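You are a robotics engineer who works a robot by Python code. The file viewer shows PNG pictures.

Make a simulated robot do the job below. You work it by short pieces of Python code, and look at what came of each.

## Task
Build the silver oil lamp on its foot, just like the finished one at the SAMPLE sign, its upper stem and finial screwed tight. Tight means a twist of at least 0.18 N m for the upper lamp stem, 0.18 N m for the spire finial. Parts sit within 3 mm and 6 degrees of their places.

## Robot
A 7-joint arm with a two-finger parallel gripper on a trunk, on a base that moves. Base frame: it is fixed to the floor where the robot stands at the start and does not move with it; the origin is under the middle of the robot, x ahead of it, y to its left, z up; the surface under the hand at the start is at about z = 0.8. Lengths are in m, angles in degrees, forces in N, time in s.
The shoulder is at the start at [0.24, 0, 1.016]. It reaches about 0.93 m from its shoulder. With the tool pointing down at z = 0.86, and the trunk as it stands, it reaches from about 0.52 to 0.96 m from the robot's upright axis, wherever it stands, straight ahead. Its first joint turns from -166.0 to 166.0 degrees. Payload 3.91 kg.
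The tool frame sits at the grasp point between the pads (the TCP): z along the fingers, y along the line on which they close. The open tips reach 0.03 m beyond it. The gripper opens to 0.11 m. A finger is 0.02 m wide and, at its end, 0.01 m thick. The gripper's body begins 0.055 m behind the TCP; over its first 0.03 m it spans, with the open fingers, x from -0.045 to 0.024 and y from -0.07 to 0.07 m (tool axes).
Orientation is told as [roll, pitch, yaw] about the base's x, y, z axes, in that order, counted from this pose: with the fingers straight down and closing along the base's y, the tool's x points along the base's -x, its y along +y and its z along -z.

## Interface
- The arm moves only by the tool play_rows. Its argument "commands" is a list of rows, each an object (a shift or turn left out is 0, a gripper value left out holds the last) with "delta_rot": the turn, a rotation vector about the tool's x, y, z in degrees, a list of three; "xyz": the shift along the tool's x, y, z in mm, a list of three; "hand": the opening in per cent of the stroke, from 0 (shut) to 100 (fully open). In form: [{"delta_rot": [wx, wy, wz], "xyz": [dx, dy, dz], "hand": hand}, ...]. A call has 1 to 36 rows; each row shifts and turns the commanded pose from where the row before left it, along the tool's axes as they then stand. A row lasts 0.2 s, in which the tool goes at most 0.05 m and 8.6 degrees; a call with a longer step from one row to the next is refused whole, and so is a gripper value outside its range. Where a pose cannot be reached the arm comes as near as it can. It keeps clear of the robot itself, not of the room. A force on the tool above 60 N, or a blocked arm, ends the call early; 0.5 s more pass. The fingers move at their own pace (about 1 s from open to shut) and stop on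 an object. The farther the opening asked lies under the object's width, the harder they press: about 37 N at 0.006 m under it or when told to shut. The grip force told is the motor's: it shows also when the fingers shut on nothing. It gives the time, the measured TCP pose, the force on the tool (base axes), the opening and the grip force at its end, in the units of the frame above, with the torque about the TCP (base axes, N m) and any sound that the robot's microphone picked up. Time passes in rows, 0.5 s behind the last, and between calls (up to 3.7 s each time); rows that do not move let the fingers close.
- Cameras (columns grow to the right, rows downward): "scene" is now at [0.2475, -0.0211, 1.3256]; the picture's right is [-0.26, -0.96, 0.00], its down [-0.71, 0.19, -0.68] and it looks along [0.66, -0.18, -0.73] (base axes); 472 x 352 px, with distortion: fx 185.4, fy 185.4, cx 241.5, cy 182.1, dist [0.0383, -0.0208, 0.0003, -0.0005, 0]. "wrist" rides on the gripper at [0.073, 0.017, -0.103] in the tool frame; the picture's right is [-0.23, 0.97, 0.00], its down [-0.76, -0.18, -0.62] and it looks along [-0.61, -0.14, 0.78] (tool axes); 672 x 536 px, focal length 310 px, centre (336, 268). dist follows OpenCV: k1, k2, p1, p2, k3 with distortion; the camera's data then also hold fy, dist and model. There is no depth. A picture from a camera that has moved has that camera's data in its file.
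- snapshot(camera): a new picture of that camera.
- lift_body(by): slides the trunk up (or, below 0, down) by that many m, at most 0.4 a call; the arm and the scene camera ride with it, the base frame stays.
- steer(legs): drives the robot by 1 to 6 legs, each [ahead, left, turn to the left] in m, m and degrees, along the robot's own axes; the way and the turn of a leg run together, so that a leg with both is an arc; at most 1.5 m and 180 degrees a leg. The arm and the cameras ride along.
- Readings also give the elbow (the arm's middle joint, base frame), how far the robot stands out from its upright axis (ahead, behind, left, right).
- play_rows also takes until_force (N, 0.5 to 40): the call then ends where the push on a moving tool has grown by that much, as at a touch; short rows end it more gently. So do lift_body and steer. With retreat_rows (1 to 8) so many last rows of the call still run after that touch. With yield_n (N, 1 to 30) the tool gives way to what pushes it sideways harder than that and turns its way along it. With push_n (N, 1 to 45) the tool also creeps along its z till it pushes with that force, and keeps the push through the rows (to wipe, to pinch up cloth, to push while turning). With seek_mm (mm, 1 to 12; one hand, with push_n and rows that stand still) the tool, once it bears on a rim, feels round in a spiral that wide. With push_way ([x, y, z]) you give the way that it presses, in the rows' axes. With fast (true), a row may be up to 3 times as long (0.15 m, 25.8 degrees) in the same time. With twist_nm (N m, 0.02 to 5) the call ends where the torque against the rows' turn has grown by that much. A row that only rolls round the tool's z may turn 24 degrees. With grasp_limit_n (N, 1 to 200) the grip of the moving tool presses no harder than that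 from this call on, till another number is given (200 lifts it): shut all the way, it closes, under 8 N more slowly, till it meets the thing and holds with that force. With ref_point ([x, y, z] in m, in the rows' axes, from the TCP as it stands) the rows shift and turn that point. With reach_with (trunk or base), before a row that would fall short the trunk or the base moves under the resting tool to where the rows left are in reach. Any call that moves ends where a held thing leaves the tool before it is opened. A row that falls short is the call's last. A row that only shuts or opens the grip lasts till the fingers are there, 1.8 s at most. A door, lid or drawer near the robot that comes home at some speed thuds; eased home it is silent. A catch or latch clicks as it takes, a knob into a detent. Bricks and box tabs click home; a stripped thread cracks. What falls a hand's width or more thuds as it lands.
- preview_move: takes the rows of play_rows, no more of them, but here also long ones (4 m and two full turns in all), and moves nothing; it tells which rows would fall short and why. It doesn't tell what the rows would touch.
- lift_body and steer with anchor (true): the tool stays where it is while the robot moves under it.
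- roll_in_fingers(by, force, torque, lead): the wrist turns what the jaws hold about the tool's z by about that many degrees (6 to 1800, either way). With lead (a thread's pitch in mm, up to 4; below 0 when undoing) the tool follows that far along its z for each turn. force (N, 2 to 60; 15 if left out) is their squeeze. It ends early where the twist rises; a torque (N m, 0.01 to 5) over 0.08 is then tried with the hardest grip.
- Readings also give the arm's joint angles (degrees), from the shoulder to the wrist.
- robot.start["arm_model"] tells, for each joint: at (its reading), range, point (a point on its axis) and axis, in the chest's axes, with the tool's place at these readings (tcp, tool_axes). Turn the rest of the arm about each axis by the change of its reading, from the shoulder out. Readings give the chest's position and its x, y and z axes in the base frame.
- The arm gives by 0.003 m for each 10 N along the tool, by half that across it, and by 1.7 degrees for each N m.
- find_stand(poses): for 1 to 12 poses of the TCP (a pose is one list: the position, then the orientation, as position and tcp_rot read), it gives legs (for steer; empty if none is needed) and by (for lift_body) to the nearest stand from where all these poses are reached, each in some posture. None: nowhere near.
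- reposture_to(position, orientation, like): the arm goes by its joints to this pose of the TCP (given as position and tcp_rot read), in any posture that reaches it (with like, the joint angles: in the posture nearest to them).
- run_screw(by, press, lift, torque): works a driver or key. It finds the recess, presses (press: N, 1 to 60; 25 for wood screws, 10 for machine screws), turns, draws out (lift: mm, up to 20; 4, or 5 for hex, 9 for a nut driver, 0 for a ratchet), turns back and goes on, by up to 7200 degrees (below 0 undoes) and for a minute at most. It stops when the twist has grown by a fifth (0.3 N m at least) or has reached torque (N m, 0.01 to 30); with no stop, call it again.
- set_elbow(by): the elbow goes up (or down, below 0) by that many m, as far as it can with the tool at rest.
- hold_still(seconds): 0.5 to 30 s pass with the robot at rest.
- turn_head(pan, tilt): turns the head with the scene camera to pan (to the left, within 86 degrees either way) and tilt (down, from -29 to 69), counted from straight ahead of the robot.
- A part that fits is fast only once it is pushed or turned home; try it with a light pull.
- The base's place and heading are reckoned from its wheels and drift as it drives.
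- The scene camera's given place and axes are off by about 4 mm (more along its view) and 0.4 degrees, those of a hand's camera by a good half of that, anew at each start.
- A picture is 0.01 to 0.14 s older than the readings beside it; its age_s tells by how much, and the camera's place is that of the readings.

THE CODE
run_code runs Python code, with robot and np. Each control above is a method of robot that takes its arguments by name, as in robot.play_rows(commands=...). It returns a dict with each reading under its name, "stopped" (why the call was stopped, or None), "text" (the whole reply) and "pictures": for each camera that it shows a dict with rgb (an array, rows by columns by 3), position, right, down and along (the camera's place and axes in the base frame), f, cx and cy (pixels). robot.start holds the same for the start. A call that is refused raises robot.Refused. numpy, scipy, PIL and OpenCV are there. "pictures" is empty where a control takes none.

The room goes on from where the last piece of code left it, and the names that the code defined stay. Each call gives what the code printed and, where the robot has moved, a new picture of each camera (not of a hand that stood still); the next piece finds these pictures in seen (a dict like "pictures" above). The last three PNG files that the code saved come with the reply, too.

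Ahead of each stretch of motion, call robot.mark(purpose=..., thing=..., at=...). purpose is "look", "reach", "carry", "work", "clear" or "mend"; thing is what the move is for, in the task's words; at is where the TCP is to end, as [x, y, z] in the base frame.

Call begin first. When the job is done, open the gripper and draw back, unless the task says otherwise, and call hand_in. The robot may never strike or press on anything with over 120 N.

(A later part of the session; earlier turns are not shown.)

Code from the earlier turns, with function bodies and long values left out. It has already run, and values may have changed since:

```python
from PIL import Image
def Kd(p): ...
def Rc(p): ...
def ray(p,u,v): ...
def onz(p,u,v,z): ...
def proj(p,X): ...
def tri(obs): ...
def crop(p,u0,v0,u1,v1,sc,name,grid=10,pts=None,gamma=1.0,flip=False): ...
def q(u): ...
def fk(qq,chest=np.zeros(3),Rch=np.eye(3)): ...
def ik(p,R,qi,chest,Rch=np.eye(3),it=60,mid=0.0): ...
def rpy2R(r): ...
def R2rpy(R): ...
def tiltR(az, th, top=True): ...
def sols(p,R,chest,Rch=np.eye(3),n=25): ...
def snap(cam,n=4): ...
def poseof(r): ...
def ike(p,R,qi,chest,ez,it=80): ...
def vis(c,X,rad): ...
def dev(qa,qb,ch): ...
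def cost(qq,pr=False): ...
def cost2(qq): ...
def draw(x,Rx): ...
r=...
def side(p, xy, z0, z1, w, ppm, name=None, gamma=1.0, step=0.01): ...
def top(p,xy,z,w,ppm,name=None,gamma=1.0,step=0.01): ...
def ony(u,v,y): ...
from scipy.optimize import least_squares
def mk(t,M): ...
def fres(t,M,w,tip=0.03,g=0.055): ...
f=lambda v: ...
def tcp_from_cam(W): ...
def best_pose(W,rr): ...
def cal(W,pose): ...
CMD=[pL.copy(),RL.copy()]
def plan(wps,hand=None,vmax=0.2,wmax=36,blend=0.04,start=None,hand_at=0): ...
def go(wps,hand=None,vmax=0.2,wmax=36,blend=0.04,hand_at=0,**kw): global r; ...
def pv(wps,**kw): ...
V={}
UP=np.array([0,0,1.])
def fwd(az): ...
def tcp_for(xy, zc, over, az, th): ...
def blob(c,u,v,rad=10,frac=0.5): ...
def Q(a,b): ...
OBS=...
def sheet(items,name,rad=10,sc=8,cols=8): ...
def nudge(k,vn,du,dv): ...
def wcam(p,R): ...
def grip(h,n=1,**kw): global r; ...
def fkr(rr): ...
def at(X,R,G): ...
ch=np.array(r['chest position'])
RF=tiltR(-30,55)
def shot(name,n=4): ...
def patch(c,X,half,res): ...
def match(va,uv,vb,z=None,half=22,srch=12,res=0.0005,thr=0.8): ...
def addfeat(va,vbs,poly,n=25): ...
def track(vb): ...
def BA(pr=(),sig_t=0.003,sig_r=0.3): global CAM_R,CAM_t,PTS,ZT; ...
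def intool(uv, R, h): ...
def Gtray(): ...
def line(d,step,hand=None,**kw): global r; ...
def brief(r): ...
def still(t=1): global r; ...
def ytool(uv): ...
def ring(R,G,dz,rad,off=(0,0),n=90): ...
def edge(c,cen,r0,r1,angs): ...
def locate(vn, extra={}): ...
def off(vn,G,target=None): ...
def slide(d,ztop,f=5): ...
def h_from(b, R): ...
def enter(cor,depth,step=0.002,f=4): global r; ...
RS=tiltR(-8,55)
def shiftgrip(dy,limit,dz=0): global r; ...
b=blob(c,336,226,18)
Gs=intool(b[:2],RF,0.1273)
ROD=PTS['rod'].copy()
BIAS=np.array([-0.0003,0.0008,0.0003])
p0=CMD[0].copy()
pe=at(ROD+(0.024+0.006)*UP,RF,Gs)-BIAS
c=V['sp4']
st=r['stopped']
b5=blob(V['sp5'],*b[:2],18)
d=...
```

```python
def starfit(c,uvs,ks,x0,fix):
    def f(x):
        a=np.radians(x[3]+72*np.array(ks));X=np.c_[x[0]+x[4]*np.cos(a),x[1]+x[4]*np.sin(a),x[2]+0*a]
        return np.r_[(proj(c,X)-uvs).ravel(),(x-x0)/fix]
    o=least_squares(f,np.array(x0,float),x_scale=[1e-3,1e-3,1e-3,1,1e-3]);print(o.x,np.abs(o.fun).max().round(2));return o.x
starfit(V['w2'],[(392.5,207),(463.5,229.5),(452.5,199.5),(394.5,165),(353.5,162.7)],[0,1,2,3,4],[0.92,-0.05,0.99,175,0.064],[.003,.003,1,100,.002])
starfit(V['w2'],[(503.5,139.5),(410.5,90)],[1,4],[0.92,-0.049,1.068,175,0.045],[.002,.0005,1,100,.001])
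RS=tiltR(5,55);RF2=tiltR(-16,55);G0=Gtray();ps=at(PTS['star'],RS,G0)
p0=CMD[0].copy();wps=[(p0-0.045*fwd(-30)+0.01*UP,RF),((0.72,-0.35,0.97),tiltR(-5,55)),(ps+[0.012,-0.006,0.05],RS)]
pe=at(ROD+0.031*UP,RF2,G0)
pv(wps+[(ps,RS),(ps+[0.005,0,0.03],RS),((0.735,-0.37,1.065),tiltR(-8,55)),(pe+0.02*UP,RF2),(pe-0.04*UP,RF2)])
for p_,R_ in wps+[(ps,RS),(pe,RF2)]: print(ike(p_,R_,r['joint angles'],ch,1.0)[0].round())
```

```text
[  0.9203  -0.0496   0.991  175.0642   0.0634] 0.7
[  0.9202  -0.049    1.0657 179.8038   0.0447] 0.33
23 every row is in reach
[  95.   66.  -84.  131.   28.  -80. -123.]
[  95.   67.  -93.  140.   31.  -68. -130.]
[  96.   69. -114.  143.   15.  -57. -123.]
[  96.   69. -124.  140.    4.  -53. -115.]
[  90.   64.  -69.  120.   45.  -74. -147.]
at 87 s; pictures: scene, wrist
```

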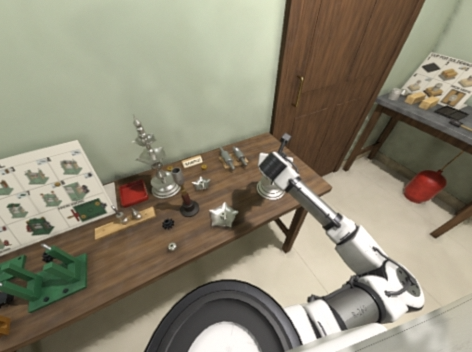

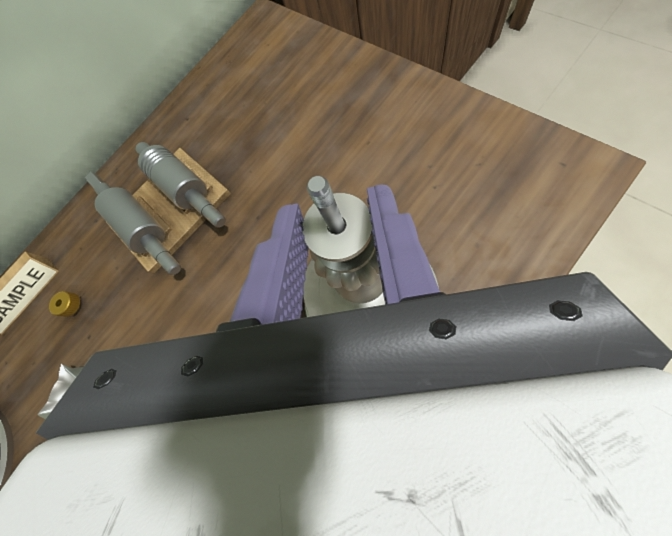

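```python
robot.mark(purpose="clear",thing="spool-shaped spacer",at=wps[0][0].tolist())
grip(42,1)
robot.mark(purpose="reach",thing="large star-shaped oil dish",at=ps.tolist())
go(wps,hand=31,hand_at=3,vmax=0.15,blend=0.02)
c=shot('st1');uv=proj(c,PTS['star'])[0];b=blob(c,*uv,13);print(uv,b);OBS['star']['st1']=b[:2]
uv=proj(c,PTS['sstar'])[0];OBS['sstar']['st1']=blob(c,*uv,8)[:2]
BA(['star','sstar','st1'])
```

```text
t 88.0 pos [0.7678, -0.5045, 0.9881] err mm [-0.7  0.6  0.3] rot err [-0.15  0.09  0.05] F [1.0, -1.0, 0.9] T [-0.03, -0.03, -0.02] gap 0.0456 0.0 
 q [91.0, 68.6, -84.7, 122.2, 28.2, -74.7, -122.3] elbow [0.2981, -0.555, 1.0211] chest [0.1703, -0.2171, 1.1467]
  > mean force: [-0.3, -0.14, -0.07]
  > joints allow a turn about the tool's z of: [350.0, -90.0]
t 90.8 pos [0.6862, -0.277, 0.8846] err mm [-1.5  0.4 -1.7] rot err [ 0.01 -0.1  -0.1 ] F [0.1, -0.7, -1.2] T [0.0, 0.0, 0.0] gap 0.0334 0.0 
 q [100.1, 60.7, -113.4, 142.7, 16.3, -59.3, -132.1] elbow [0.2461, -0.5216, 0.958] chest [0.1703, -0.2171, 1.1467]
  > joints allow a turn about the tool's z of: [360.0, -130.0]
st1 cam-derived err [-0.3  1.  -1.6] [-0.09 -0.02 -0.09] fk err [-0.8  1.2 -1.2]
[343.8928 278.0673] (344.34, 276.53, 13.39, 13.99)
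cam t [ 0.0702  0.0168 -0.1017] +- [0.0006 0.0006 0.0008] rot [ 0.06 -0.21  0.27] table 0.799 rms px 0.11 max 0.9 g1
st1 fit-cmd [-1.2  0.7 -0.9] [ 0.02 -0.01  0.03]
sstar [ 0.8888 -0.2086  0.8214] [0.8 0.8 1.1] {'rodA': [-0.1, -0.0], 'rodB': [-0.0, 0.1], 'vase8': [-0.0, 0.1], 'ball2': [0.0, 0.0], 'sp1': [0.2, -0.1], 'st1': [-0.1, -0.0]}
star [ 0.6905 -0.2701  0.8238] [0.7 0.6 1.1] {'sp1': [-0.0, -0.0], 'w1': [0.0, -0.1], 'sp2': [-0.0, -0.1], 'st1': [0.0, 0.1]}
at 91 s; pictures: scene, wrist
```

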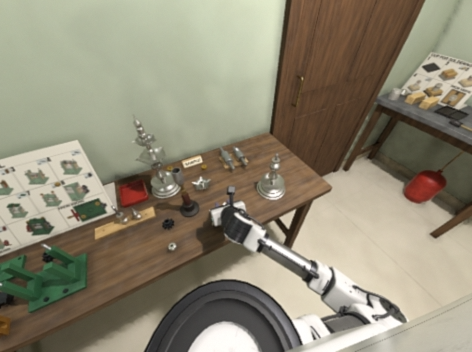

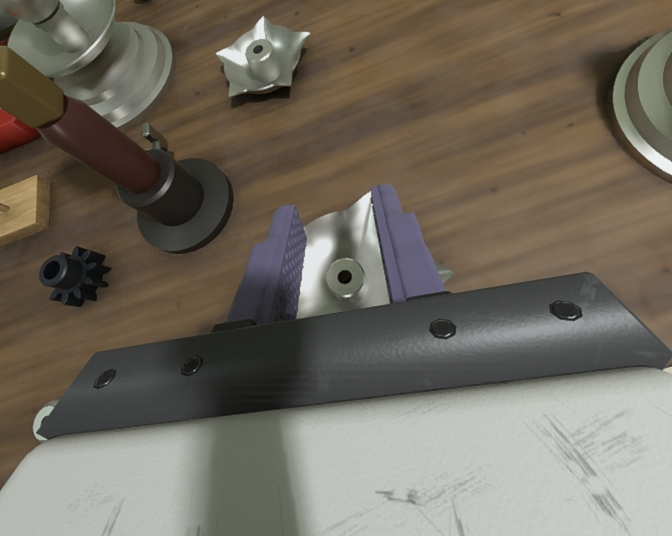

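```python
ps=at(PTS['star'],RS,G0)+0.0025*UP-np.array([-0.0006,0.0003,-0.0006])
go([(ps+0.025*UP,RS),(ps,RS)],vmax=0.08,blend=0.01)
c=shot('st2');b=blob(c,337,230,18);print(b,ytool(b[:2]),h_from(b,RS));OBS['star']['st2']=b[:2]
BA(['star','st2']);hs=c['position'][2]-PTS['star'][2];gy=intool(b[:2],RS,hs)[1];print(hs,gy)
if abs(gy)<0.003 and np.linalg.norm(r['wrist_force'])<3:
    if abs(gy)>0.0005: shiftgrip(gy,22)
    else: grip(0,2,grasp_limit_n=22)
    c=shot('st3');b=blob(c,337,230,18);print(b,h_from(b,RS))
    Image.fromarray(np.hstack([crop(V[v],200,100,500,330,3,None,grid=20) for v in ('st2','st3')])).save('a.png')
```

```text
t 92.1 pos [0.676, -0.2716, 0.8385] err mm [-0.6  0.  -0.7] rot err [ 0.11  0.01 -0.04] F [0.2, 0.8, -0.2] T [-0.01, -0.02, -0.01] gap 0.0334 0.0 
 q [104.1, 58.2, -122.4, 140.0, 8.2, -54.5, -131.6] elbow [0.2257, -0.5099, 0.941] chest [0.1704, -0.2171, 1.1462]
  > joints allow a turn about the tool's z of: [30.0, -120.0]
st2 cam-derived err [-0.9 -0.3 -2. ] [-0.1   0.04 -0.2 ] fk err [-0.4  0.4 -0.6]
(336.93, 228.73, 16.85, 18.63) 3.932839463210173e-05 0.13072241670115506
cam t [ 0.0702  0.0168 -0.1017] +- [0.0006 0.0006 0.0008] rot [ 0.06 -0.21  0.27] table 0.799 rms px 0.11 max 0.9 g1
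st2 fit-cmd [-0.8 -0.1 -1. ] [-0.  0.  0.]
star [ 0.6906 -0.2701  0.8239] [0.7 0.6 1.1] {'sp1': [-0.0, -0.0], 'w1': [0.0, -0.1], 'sp2': [-0.0, -0.1], 'st1': [0.0, 0.1], 'st2': [0.0, 0.0]}
0.1302201207586956 -0.0002707763108379759
t 93.3 pos [0.676, -0.2715, 0.8386] err mm [-0.6  0.1 -0.6] rot err [ 0.06  0.   -0.12] F [-0.2, -0.3, 0.2] T [0.01, -0.05, 0.04] gap 0.0231 22.1 
 q [104.0, 58.2, -122.4, 140.0, 8.2, -54.6, -131.6] elbow [0.2257, -0.5099, 0.941] chest [0.1703, -0.2171, 1.1462]
  > mean force: [-0.07, -0.11, 0.02]
  > joints allow a turn about the tool's z of: [30.0, -120.0]
st3 cam-derived err [-0.9 -0.3 -1.9] [-0.13  0.03 -0.19] fk err [-0.4  0.8 -0.8]
(337.8, 228.79, 16.7, 18.68) 0.1312589347737703
at 93 s; pictures: scene, wrist, a.png
```

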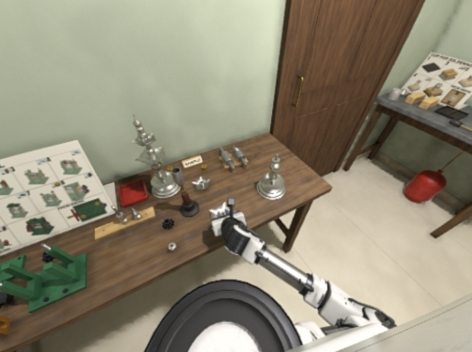

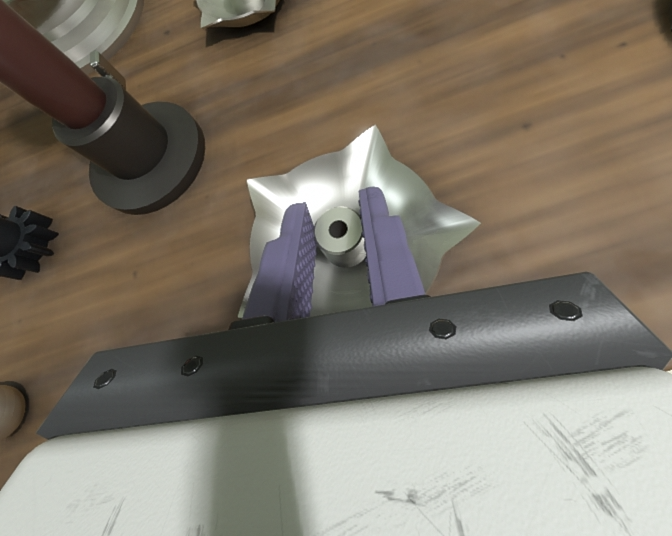

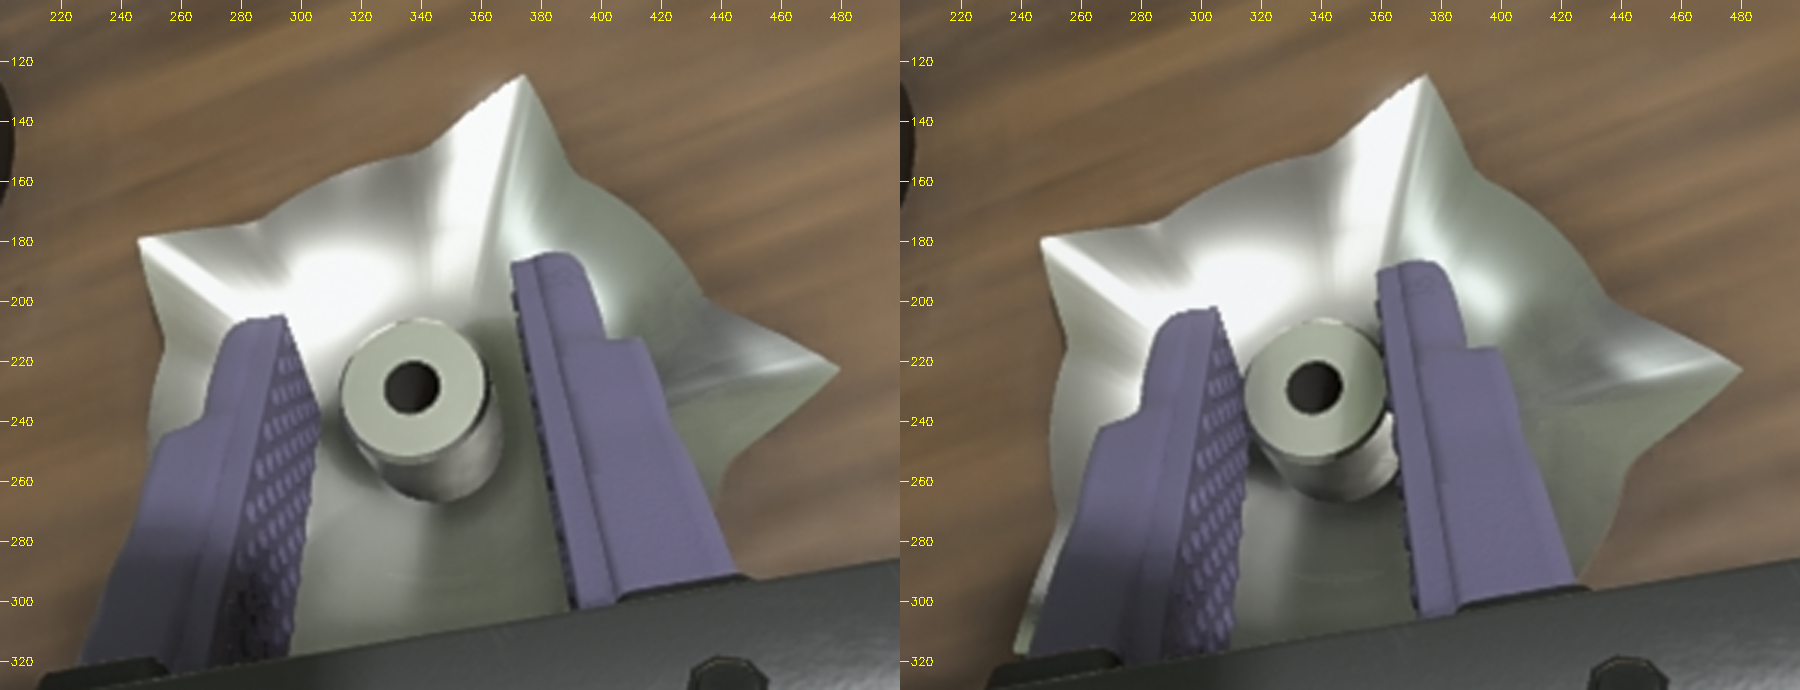

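```python
Gs=intool(b[:2],RF,0.1304);ROD=PTS['rod'].copy();BIAS=np.array([-0.0003,0.0003,0.0])
robot.mark(purpose="carry",thing="large star-shaped oil dish onto the rod",at=at([*ROD[:2],1.0005],RF2,Gs).tolist())
p0=CMD[0].copy();pe=at(ROD+(0.025+0.006)*UP,RF2,Gs)-BIAS
go([(p0+[0.005,0,0.03],RS),((0.735,-0.37,1.07),tiltR(-8,55)),(pe+0.02*UP,RF2),(pe,RF2)],vmax=0.17,blend=0.02)
d=off('st4',Gs);c=V['st4'];print(blob(c,*b[:2],18))
```

```text
t 96.5 pos [0.7675, -0.5108, 1.0541] err mm [-0.5 -1.5 -2. ] rot err [0.25 0.03 0.03] F [-0.2, 0.3, -1.8] T [0.01, -0.01, -0.01] gap 0.0231 22.3 
 q [93.6, 73.5, -75.9, 120.3, 48.1, -66.5, -139.7] elbow [0.2818, -0.5682, 1.0544] chest [0.1704, -0.2171, 1.1471]
  > joints allow a turn about the tool's z of: [360.0, -60.0]
st4 cam-derived err [ 1.  -1.9 -1.2] [ 0.17 -0.04  0.04] fk err [ 1.4 -1.3 -1.3]
tracked 14
st4 n 14 rms 0.06 fit-cmd [ 0.9 -1.1 -1.7] [ 0.11 -0.   -0.07]
hole-rod mm [ 1.17 -1.35 29.29]
(337.83, 228.72, 16.84, 18.87)
at 97 s; pictures: scene, wrist
```

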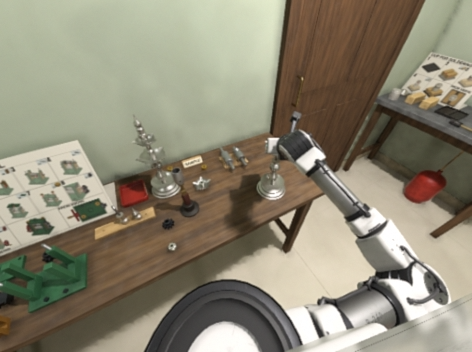

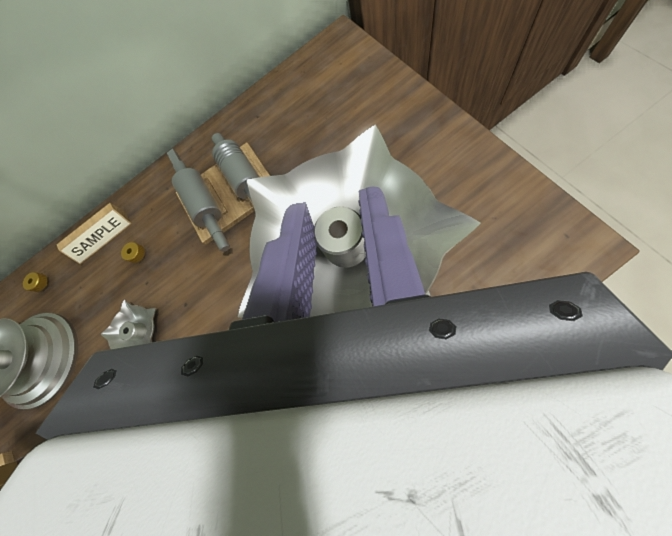

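```python
line([-0.001,0.0012,-0.0005],0.002)
d=off('st5',Gs)
if np.hypot(*d[:2])<0.0012:
    enter(-d*0.8,0.018)
    st=r['stopped'];d=off('st6',Gs)
    if not st:
        slide(d,1.0005);d=off('st7',Gs);print('top z',PTS['rod'][2]+d[2])
        crop(V['st7'],270,160,410,290,7,'a.png',pts=proj(V['st7'],PTS['rod']))
```

```text
t 97.1 pos [0.7666, -0.5084, 1.0541] err mm [-0.4 -0.3 -1.5] rot err [0.28 0.13 0.03] F [-0.9, 0.7, -1.5] T [0.02, 0.04, -0.01] gap 0.0231 21.7 
 q [93.8, 73.4, -76.0, 120.8, 48.0, -66.7, -139.4] elbow [0.2769, -0.5676, 1.053] chest [0.1704, -0.2171, 1.1471]
  > joints allow a turn about the tool's z of: [360.0, -60.0]
st5 cam-derived err [-0.2 -1.6 -1.6] [0.19 0.12 0.03] fk err [ 0.5 -0.6 -1.4]
tracked 13
st5 n 13 rms 0.1 fit-cmd [ 0.  -0.1 -1.7] [ 0.12  0.05 -0.09]
hole-rod mm [-0.7   0.79 28.74]
t 99.6 pos [0.7674, -0.5097, 1.037] err mm [-0.1 -1.  -0.1] rot err [0.33 0.11 0.11] F [-0.2, -0.2, -0.7] T [-0.02, -0.02, 0.01] gap 0.0231 21.6 
 q [94.3, 71.8, -78.0, 120.9, 45.8, -65.6, -139.5] elbow [0.2756, -0.563, 1.0433] chest [0.1704, -0.2171, 1.1471]
  > joints allow a turn about the tool's z of: [360.0, -70.0]
st6 cam-derived err [-0.6  1.  -1.3] [0.25 0.04 0.08] fk err [ 0.7  0.8 -0.8]
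tracked 13
st6 n 13 rms 0.06 fit-cmd [-0.1  0.6 -0.8] [ 0.17  0.03 -0.03]
hole-rod mm [-0.25  0.92 11.14]
t 100.5 pos [0.7661, -0.5098, 1.0197] err mm [-1.6 -0.4 -2.2] rot err [0.3  0.02 0.11] F [-0.4, 0.1, -1.0] T [0.0, 0.01, -0.04] gap 0.0231 22.1 
 q [95.0, 70.4, -79.7, 120.8, 44.1, -64.4, -139.7] elbow [0.2755, -0.559, 1.0325] chest [0.1704, -0.2171, 1.1471]
  > joints allow a turn about the tool's z of: [360.0, -70.0]
went mm 7.836794544940018
t 102.7 pos [0.7669, -0.5092, 1.0141] err mm [-0.8  0.2  0. ] rot err [ 0.14 -0.14  0.15] F [0.0, -0.3, 1.0] T [-0.04, 0.01, 0.02] gap 0.0231 22.2 
 q [95.3, 69.7, -80.6, 120.9, 42.9, -63.8, -139.8] elbow [0.2699, -0.5594, 1.0264] chest [0.1703, -0.2171, 1.1471]
  > joints allow a turn about the tool's z of: [360.0, -70.0]
  > stopped in row 8: the force on the tool changed by as much as was asked; the commanded pose now lies on the row's line, as far along as the tool got
st7 cam-derived err [-0.2 -0.2 -0.6] [-0.07 -0.17  0.09] fk err [ 0.1  0.5 -0.1]
tracked 15
st7 n 15 rms 0.04 fit-cmd [-0.3  0.1  0.2] [ 0.02 -0.16 -0.04]
hole-rod mm [ -0.25  -0.35 -10.78]
top z 0.9997497280362597
at 103 s; pictures: scene, wrist, a.png
```

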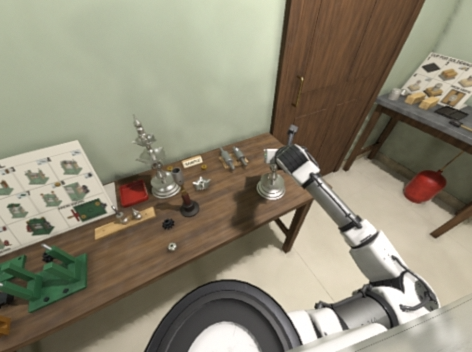

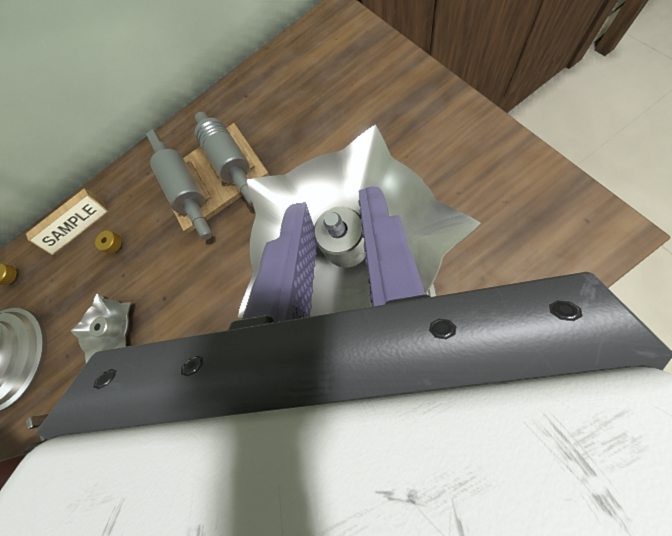

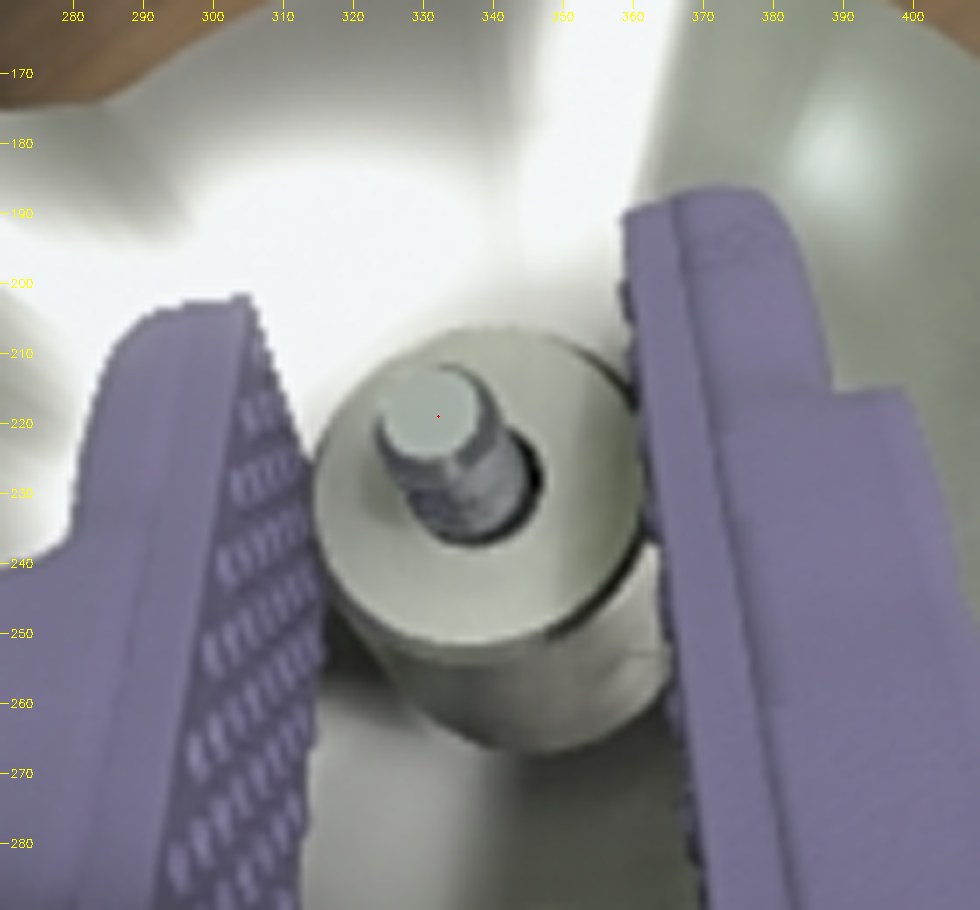

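```python
OBS['rod']['st7']=(331.0,218.5);OBS['sstar']['st7']=blob(V['st7'],*proj(V['st7'],PTS['sstar'])[0],6)[:2]
BA(['rod','stem','stud','fin','bead','sstar'])
ch=np.array(r['chest position'])
for nm,p_,az in [('stem',(0.765,0.101,0.88),0),('stem up',(0.765,0.101,0.98),0),('mid',(0.70,-0.15,1.13),-10),('lamp',(0.782,-0.513,1.085),-20),('lamp top',(0.782,-0.513,1.16),-20),('sstar',(0.889,-0.209,0.84),0),('bead',(0.613,-0.071,0.835),0)]:
    for ez in (1.1,1.2,1.3):
        qq,e,el=ike(p_,tiltR(az,0),[60,100,-90,100,100,-95,-140],ch,ez);print(nm,ez,qq.round(),e,el.round(2))
```

```text
cam t [ 0.0701  0.0168 -0.1017] +- [0.0006 0.0005 0.0008] rot [ 0.07 -0.19  0.28] table 0.7989 rms px 0.1 max 0.9 g1
bead [ 0.6131 -0.0712  0.821 ] [1.  0.7 2. ] {'w0': [0.0, 0.1], 'w1': [-0.0, -0.1]}
fin [0.7721 0.0533 0.8777] [0.8 0.5 1. ] {'w1': [0.4, 0.5], 'tray1': [0.2, 0.1], 'vase1': [0.0, -0.0], 'vase2': [-0.2, 0.1]}
rod [ 0.782  -0.5132  1.0105] [0.6 0.6 0.9] {'rodA': [-0.2, -0.0], 'w0': [-0.1, -0.0], 'rodB': [0.1, -0.1], 'rodE': [-0.1, 0.0], 'vase8': [-0.0, -0.0], 'st7': [0.1, 0.1]}
sstar [ 0.8888 -0.2087  0.8213] [0.8 0.8 1. ] {'rodA': [-0.0, -0.0], 'rodB': [-0.0, 0.1], 'vase8': [-0.0, 0.1], 'ball2': [0.0, -0.0], 'sp1': [0.2, -0.1], 'st1': [-0.1, -0.0], 'st7': [-0.1, 0.0]}
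stem [0.7656 0.1007 0.8616] [0.9 0.6 1.1] {'tray1': [-0.1, -0.1], 'w0': [-0.4, 0.1], 'w2': [0.1, 0.1]}
stud [0.766  0.101  0.9169] [0.8 0.6 1. ] {'vase1': [-0.3, 0.0], 'w2': [0.3, -0.2], 'vase2': [0.1, 0.1]}
stem 1.1 [   8.   83.  -91.   82.   83.  -88. -107.] 0.0 [ 0.63 -0.23  1.1 ]
stem 1.2 [   5.  101. -112.   82.  105.  -70. -108.] 0.0 [ 0.63 -0.21  1.2 ]
stem 1.3 [ -12.  120. -148.   82.  143.  -49. -124.] 0.0 [ 0.59 -0.13  1.3 ]
stem up 1.1 [   6.   81.  -74.   82.   78. -105. -107.] 0.0 [ 0.63 -0.22  1.1 ]
stem up 1.2 [   8.   99.  -95.   82.   99.  -87. -107.] 0.0 [ 0.63 -0.23  1.2 ]
stem up 1.3 [   2.  118. -120.   82.  124.  -68. -114.] 0.0 [ 0.6 -0.2  1.3]
mid 1.1 [  35.   79.  -51.  109.   92. -131.  -98.] 0.0 [ 0.58 -0.4   1.1 ]
mid 1.2 [  45.   96.  -66.  109.  105. -111. -102.] 0.0 [ 0.54 -0.45  1.2 ]
mid 1.3 [  51.  114.  -77.  109.  117.  -93. -109.] 0.0 [ 0.5  -0.45  1.3 ]
lamp 1.1 [  60.   79.  -51.   77.   67. -124. -154.] 0.0 [ 0.47 -0.51  1.1 ]
lamp 1.2 [  69.   97.  -77.   77.   94. -104. -150.] 0.0001 [ 0.43 -0.54  1.2 ]
lamp 1.3 [  69.  116. -102.   77.  118.  -86. -156.] 0.0 [ 0.42 -0.51  1.3 ]
lamp top 1.1 [  42.   77.  -20.   70.   33. -142. -171.] 0.0 [ 0.54 -0.45  1.1 ]
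lamp top 1.2 [  63.   96.  -63.   70.   86. -118. -152.] 0.0 [ 0.46 -0.52  1.2 ]
lamp top 1.3 [  68.  115.  -90.   70.  114.  -98. -156.] 0.0 [ 0.43 -0.51  1.3 ]
sstar 1.1 [  35.   83.  -96.   71.   86.  -82. -143.] 0.0 [ 0.58 -0.39  1.1 ]
sstar 1.2 [  28.  102. -125.   71.  115.  -62. -147.] 0.0 [ 0.6  -0.36  1.2 ]
sstar 1.3 [  -3.  118. -184.   72.  185.  -42. -182.] 0.0335 [ 0.6  -0.24  1.28]
bead 1.1 [  41.   84. -105.  126.   76.  -82.  -93.] 0.0 [ 0.56 -0.42  1.1 ]
bead 1.2 [  35.  101. -114.  126.   84.  -64.  -89.] 0.0 [ 0.58 -0.39  1.2 ]
bead 1.3 [  23.  119. -129.  126.   95.  -43.  -89.] 0.0 [ 0.58 -0.32  1.3 ]
at 103 s; pictures: none, as the robot has not moved
```

```python
RD=tiltR(0,0);RL_=tiltR(-22,0)
STEM=np.array([0.7659,0.1009,0.8616]);pst=STEM+0.012*UP
p0=CMD[0].copy()
wps=[(p0+[-0.015,0.005,0.05],RF2),((0.72,-0.30,1.11),tiltR(-8,35)),((0.715,-0.05,1.10),tiltR(0,14)),(pst+0.12*UP,RD),(pst+0.06*UP,RD)]
pv(wps+[(pst,RD)],vmax=0.22)
pv(wps+[(pst,RD),(pst+0.1*UP,RD),((0.70,-0.03,1.10),RD),((0.70,-0.3,1.12),tiltR(-12,0)),((0.782,-0.513,1.10),RL_),((0.782,-0.513,1.07),RL_)],vmax=0.35,wmax=50)
```

```text
21 every row is in reach
25 every row is in reach
at 103 s; pictures: scene, wrist
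```

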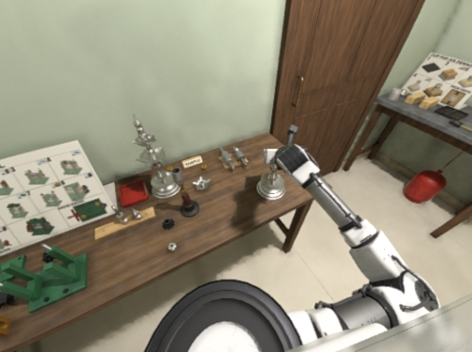

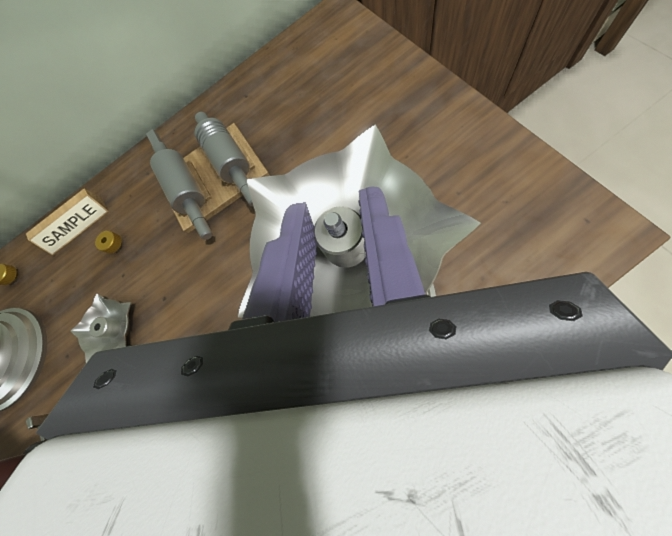

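```python
wps[0]=(p0+[-0.015,0.004,0.065],RF2)
robot.mark(purpose="clear",thing="large star-shaped oil dish",at=wps[0][0].tolist())
grip(32,1)
robot.mark(purpose="reach",thing="upper lamp stem",at=pst.tolist())
go(wps,hand=38,hand_at=4,vmax=0.22,blend=0.03)
c=shot('um1');pts=proj(c,[PTS['stud'],PTS['stem'],PTS['fin']]);print(pts);crop(c,220,90,460,300,5,'a.png',pts=pts)
```

```text
t 103.4 pos [0.7669, -0.5093, 1.014] err mm [-0.8  0.1 -0.1] rot err [ 0.14 -0.14  0.15] F [-0.4, 0.1, 0.0] T [0.0, -0.02, -0.03] gap 0.035 0.1 
 q [95.3, 69.7, -80.6, 120.9, 42.9, -63.8, -139.8] elbow [0.2699, -0.5594, 1.0264] chest [0.1703, -0.2171, 1.1471]
  > mean force: [0.33, -0.01, 0.12]
  > joints allow a turn about the tool's z of: [360.0, -70.0]
t 107.9 pos [0.766, 0.1018, 0.933] err mm [ 0.1  0.9 -0.6] rot err [-0.3  0.  -0.1] F [-0.5, -1.5, 0.2] T [0.02, -0.03, 0.01] gap 0.0419 0.0 
 q [7.9, 88.3, -89.3, 81.5, 88.2, -90.6, -106.4] elbow [0.6327, -0.2347, 1.139] chest [0.1701, -0.2171, 1.1469]
  > joints allow a turn about the tool's z of: [280.0, -60.0]
um1 cam-derived err [0.9 0.3 0.7] [-0.32  0.02 -0.03] fk err [ 1.5  1.2 -0.1]
[[336.521  227.1934]
 [337.1527 178.0122]
 [425.0429 157.9906]]
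at 108 s; pictures: scene, wrist, a.png
```

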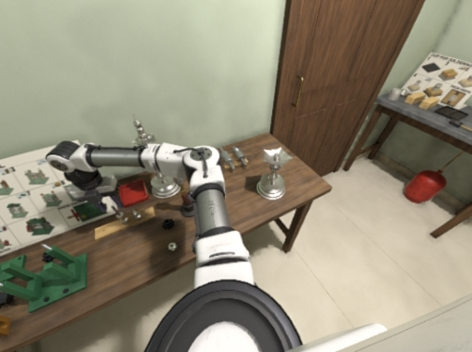

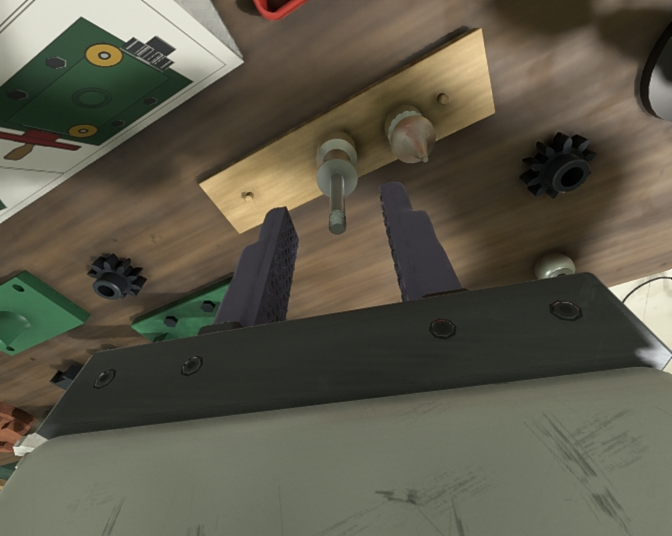

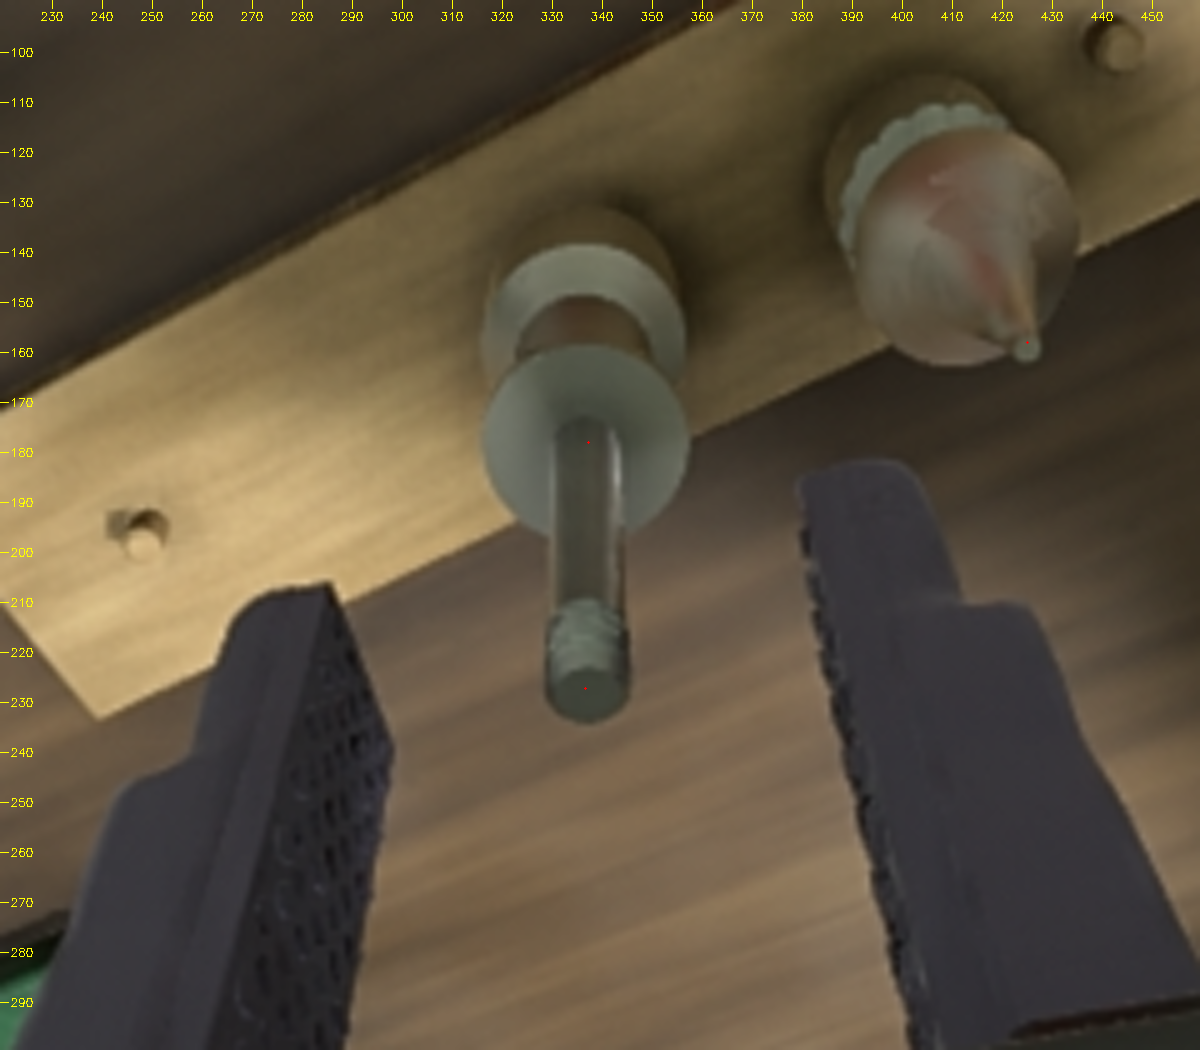

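```python
for k,uv in {'stud':(337.2,228.6),'stem':(336.8,178.4),'fin':(424.8,159.1),'rc1':(239.3,233.5),'rc2':(199,183),'rc3':(494.5,113),'rc4':(481.5,28),'b1':(208,306.5),'b2':(171,322)}.items(): OBS[k]['um1']=uv
sheet([(k,'um1',o['um1']) for k,o in OBS.items() if 'um1' in o],'b.png',cols=5)
BA(['stud','stem','fin','um1','rod','rc1','rc2','rc3','rc4','b1','b2'])
```

```text
cam t [ 0.0702  0.0169 -0.1022] +- [0.0005 0.0005 0.0006] rot [ 0.08 -0.15  0.29] table 0.7999 rms px 3.73 max 57.2 b2
um1 fit-cmd [ 0.7  0.3 -0.1] [-0.05 -0.08 -0.01]
rc1 [0.7182 0.1972 0.8117] [0.5 0.7 0.8] {'w0': [-0.4, 1.0], 'w2': [-0.5, -0.0], 'tray1': [-0.1, 0.1], 'tray2': [0.1, -0.1], 'um1': [0.2, -0.7]}
rc2 [0.7665 0.2088 0.8114] [0.5 0.7 0.8] {'w0': [-0.1, -0.1], 'w2': [-0.0, 0.0], 'tray1': [0.2, 0.0], 'um1': [-0.2, 0.1]}
rc3 [ 0.7655 -0.0065  0.8116] [0.5 0.5 0.8] {'w0': [0.3, 0.7], 'w1': [0.6, 0.2], 'tray1': [-0.0, 0.3], 'um1': [0.1, -0.1]}
rc4 [0.8139 0.0046 0.8121] [0.6 0.6 0.8] {'w0': [0.2, -0.6], 'w1': [-0.1, -0.4], 'vase1': [0.1, 0.2], 'vase2': [0.2, -0.3], 'um1': [-0.1, 0.0]}
fin [0.7721 0.0531 0.8777] [0.5 0.5 0.6] {'w1': [0.2, 0.5], 'tray1': [0.2, 0.2], 'vase1': [-0.0, -0.1], 'vase2': [-0.3, -0.0], 'um1': [0.2, 0.1]}
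b1 [0.5567 0.24   0.819 ] [0.6 0.7 0.8] {'w0': [0.0, -0.0], 'tray1': [-0.2, -0.1], 'w1': [-0.2, -0.1], 'tray2': [0.0, -0.0], 'um1': [54.1, 51.1]}
b2 [0.5452 0.2886 0.819 ] [0.7 0.8 0.9] {'w0': [-0.2, -0.1], 'tray1': [-0.3, 0.0], 'tray2': [0.1, -0.1], 'um1': [57.2, 46.7]}
rod [ 0.7818 -0.5131  1.011 ] [0.6 0.5 0.7] {'rodA': [-0.2, 0.0], 'w0': [-0.1, 0.0], 'rodB': [0.1, -0.1], 'rodE': [-0.1, 0.0], 'vase8': [0.0, -0.0], 'st7': [0.1, 0.1]}
stem [0.7659 0.1008 0.8613] [0.5 0.5 0.7] {'tray1': [-0.3, -0.1], 'w0': [-0.1, -0.0], 'w2': [0.4, 0.1], 'um1': [0.1, 0.1]}
stud [0.7658 0.1009 0.9171] [0.5 0.5 0.6] {'vase1': [-0.2, 0.0], 'w2': [0.3, -0.1], 'vase2': [0.2, 0.1], 'um1': [-0.2, 0.0]}
at 108 s; pictures: b.png
```

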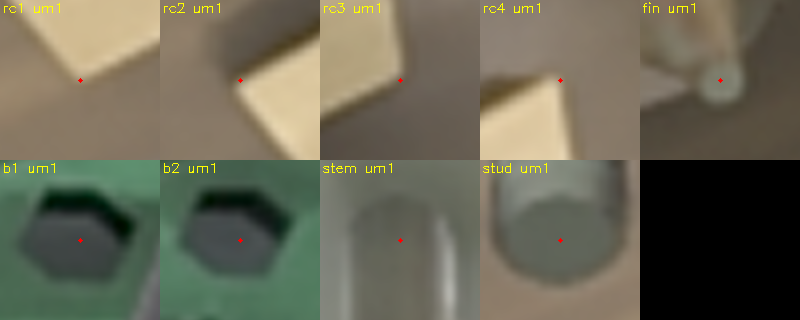

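```python
OBS['b1'].pop('um1');OBS['b2'].pop('um1');nudge('rc1','um1',2,3);nudge('rc2','um1',-8,4);nudge('rc3','um1',4,-5);nudge('rc4','um1',-3,-7)
BA(['stud','stem','fin','um1','rod'])
STEM=np.r_[(PTS['stud'][:2]+PTS['stem'][:2])/2,PTS['stem'][2]];pst=STEM+0.014*UP
d=pst-0.5*(c['fit'][0]+CMD[0]);print(d)
go([(CMD[0]+d,RD)],vmax=0.08,blend=0.01)
c=shot('um2');pts=proj(c,[PTS['stud'],PTS['stem'],PTS['fin']]);print(pts);crop(c,270,130,470,320,6,'a.png',pts=pts,gamma=0.7)
```

```text
cam t [ 0.0702  0.0169 -0.1021] +- [0.0005 0.0005 0.0006] rot [ 0.07 -0.15  0.32] table 0.7998 rms px 0.11 max 1.0 g1
um1 fit-cmd [ 0.6  0.4 -0.4] [-0.1  -0.08 -0.09]
fin [0.7722 0.0532 0.8778] [0.5 0.5 0.6] {'w1': [0.3, 0.5], 'tray1': [0.1, 0.1], 'vase1': [0.0, -0.1], 'vase2': [-0.2, -0.0], 'um1': [0.3, 0.0]}
rod [ 0.7819 -0.5132  1.011 ] [0.6 0.5 0.7] {'rodA': [-0.2, 0.0], 'w0': [-0.2, 0.0], 'rodB': [0.1, -0.1], 'rodE': [-0.1, 0.0], 'vase8': [0.0, -0.0], 'st7': [0.1, 0.1]}
stem [0.766  0.1008 0.8613] [0.5 0.5 0.7] {'tray1': [-0.2, -0.1], 'w0': [-0.2, 0.0], 'w2': [0.5, 0.1], 'um1': [0.0, 0.1]}
stud [0.766  0.1009 0.9171] [0.5 0.5 0.6] {'vase1': [-0.2, 0.0], 'w2': [0.4, -0.1], 'vase2': [0.2, 0.1], 'um1': [-0.2, 0.1]}
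[-0.0002 -0.0003 -0.0581]
t 109.3 pos [0.7651, 0.1021, 0.876] err mm [-0.6  1.5  0.5] rot err [-0.2  0.  -0.1] F [-0.2, 1.0, -0.3] T [0.0, -0.01, -0.04] gap 0.0419 0.0 
 q [7.7, 84.3, -93.1, 80.8, 84.8, -86.1, -106.6] elbow [0.6295, -0.2318, 1.1106] chest [0.1704, -0.2171, 1.147]
  > joints allow a turn about the tool's z of: [280.0, -60.0]
um2 cam-derived err [0.  0.9 0.7] [-0.33 -0.01  0.02] fk err [0.9 1.8 0.8]
[[336.8212 327.1444]
 [336.8518 228.4533]
 [460.8426 212.1326]]
at 109 s; pictures: scene, wrist, a.png
```

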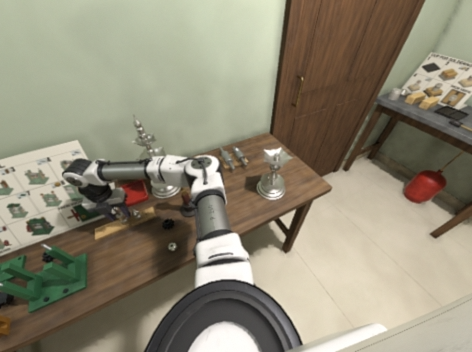

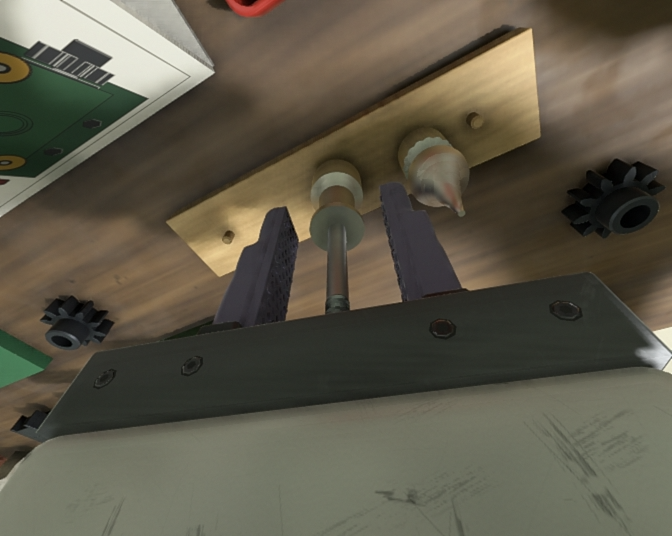

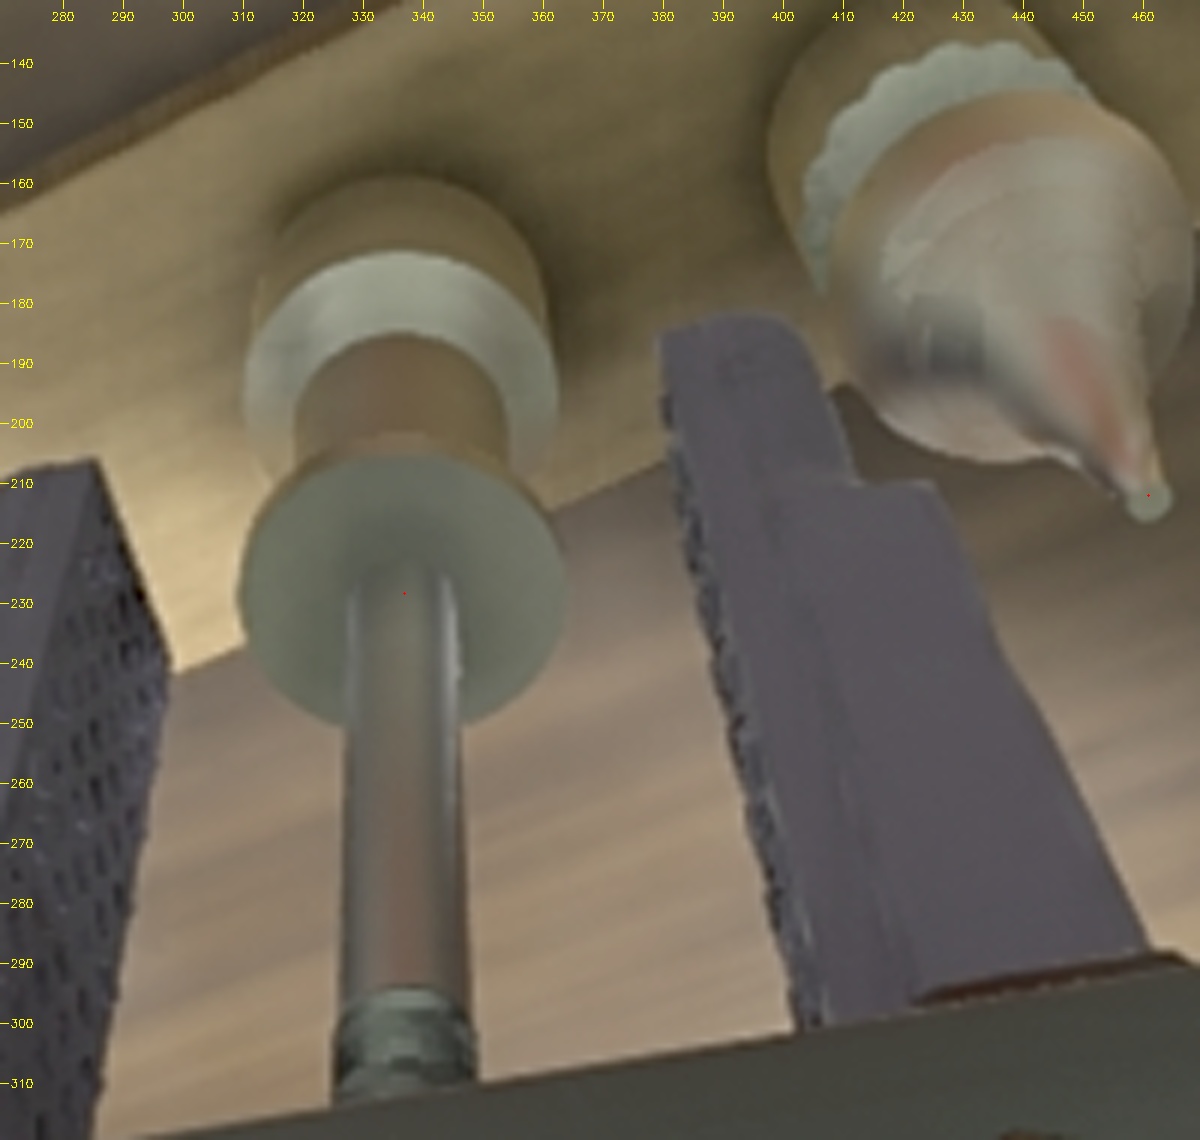

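```python
OBS['stem']['um2']=(336.4,228.5);OBS['fin']['um2']=(461,212.7)
BA(['stem','um2'])
hm=c['position'][2]-PTS['stem'][2];g=intool((336.4,228.5),RD,hm);print(hm,g,proj(wcam(np.zeros(3),np.eye(3)),[[0,0,z] for z in (-0.03,0.0145,0.047,0.065)]))
if np.hypot(*g[:2])>0.0005:
    r=robot.play_rows(commands=[{"xyz":[1000*g[0],1000*g[1],0]},{"hand":0},{"hand":0}],grasp_limit_n=18);CMD[0]=CMD[0]+RD@[g[0],g[1],0];brief(r)
else: grip(0,2,grasp_limit_n=18)
c=shot('um3')
def rings(lst,off=(0,0)):
    a=np.linspace(0,2*np.pi,48,endpoint=False)
    return proj(wcam(np.zeros(3),np.eye(3)),np.vstack([np.c_[off[0]+rad*np.cos(a),off[1]+rad*np.sin(a),z+0*a] for z,rad in lst]))
RG=[(g[2],0.012),(g[2]+0.0325,0.0135),(g[2]+0.05,0.0135),(g[2]-0.0445,0.004)]
Image.fromarray(np.hstack([crop(V[v],280,140,400,320,6,None,gamma=0.7,pts=rings(RG)) for v in ('um2','um3')])).save('a.png')
```

```text
cam t [ 0.0702  0.0169 -0.102 ] +- [0.0005 0.0005 0.0006] rot [ 0.07 -0.15  0.32] table 0.7998 rms px 0.11 max 1.0 rc1
um2 fit-cmd [-0.2  0.7  0.1] [0.01 0.01 0.02]
stem [0.7662 0.1009 0.8613] [0.4 0.5 0.6] {'tray1': [-0.3, -0.1], 'w0': [-0.1, 0.0], 'w2': [0.5, 0.1], 'um1': [-0.0, -0.0], 'um2': [0.1, 0.1]}
0.11630299406047606 [0.0007 0.0004 0.0143] [[335.6482 302.0531]
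 [335.8361 229.8883]
 [335.9222 196.7939]
 [335.9593 182.5795]]
t 111.1 pos [0.7659, 0.1004, 0.8781] err mm [-0.5  0.2  2.6] rot err [-0.2 -0.1 -0.1] F [-0.1, -0.1, 1.5] T [0.0, 0.02, 0.0] gap 0.0227 17.3 
 q [7.9, 84.3, -93.1, 81.0, 84.7, -86.2, -106.6] elbow [0.6302, -0.2321, 1.1089] chest [0.1689, -0.2186, 1.147]
  > mean force: [0.03, 0.07, 2.54]
  > joints allow a turn about the tool's z of: [280.0, -60.0]
um3 cam-derived err [-0.1  0.7  0.6] [-0.23 -0.08 -0.06] fk err [-1.1 -0.8  1.1]
at 111 s; pictures: scene, wrist, a.png
```

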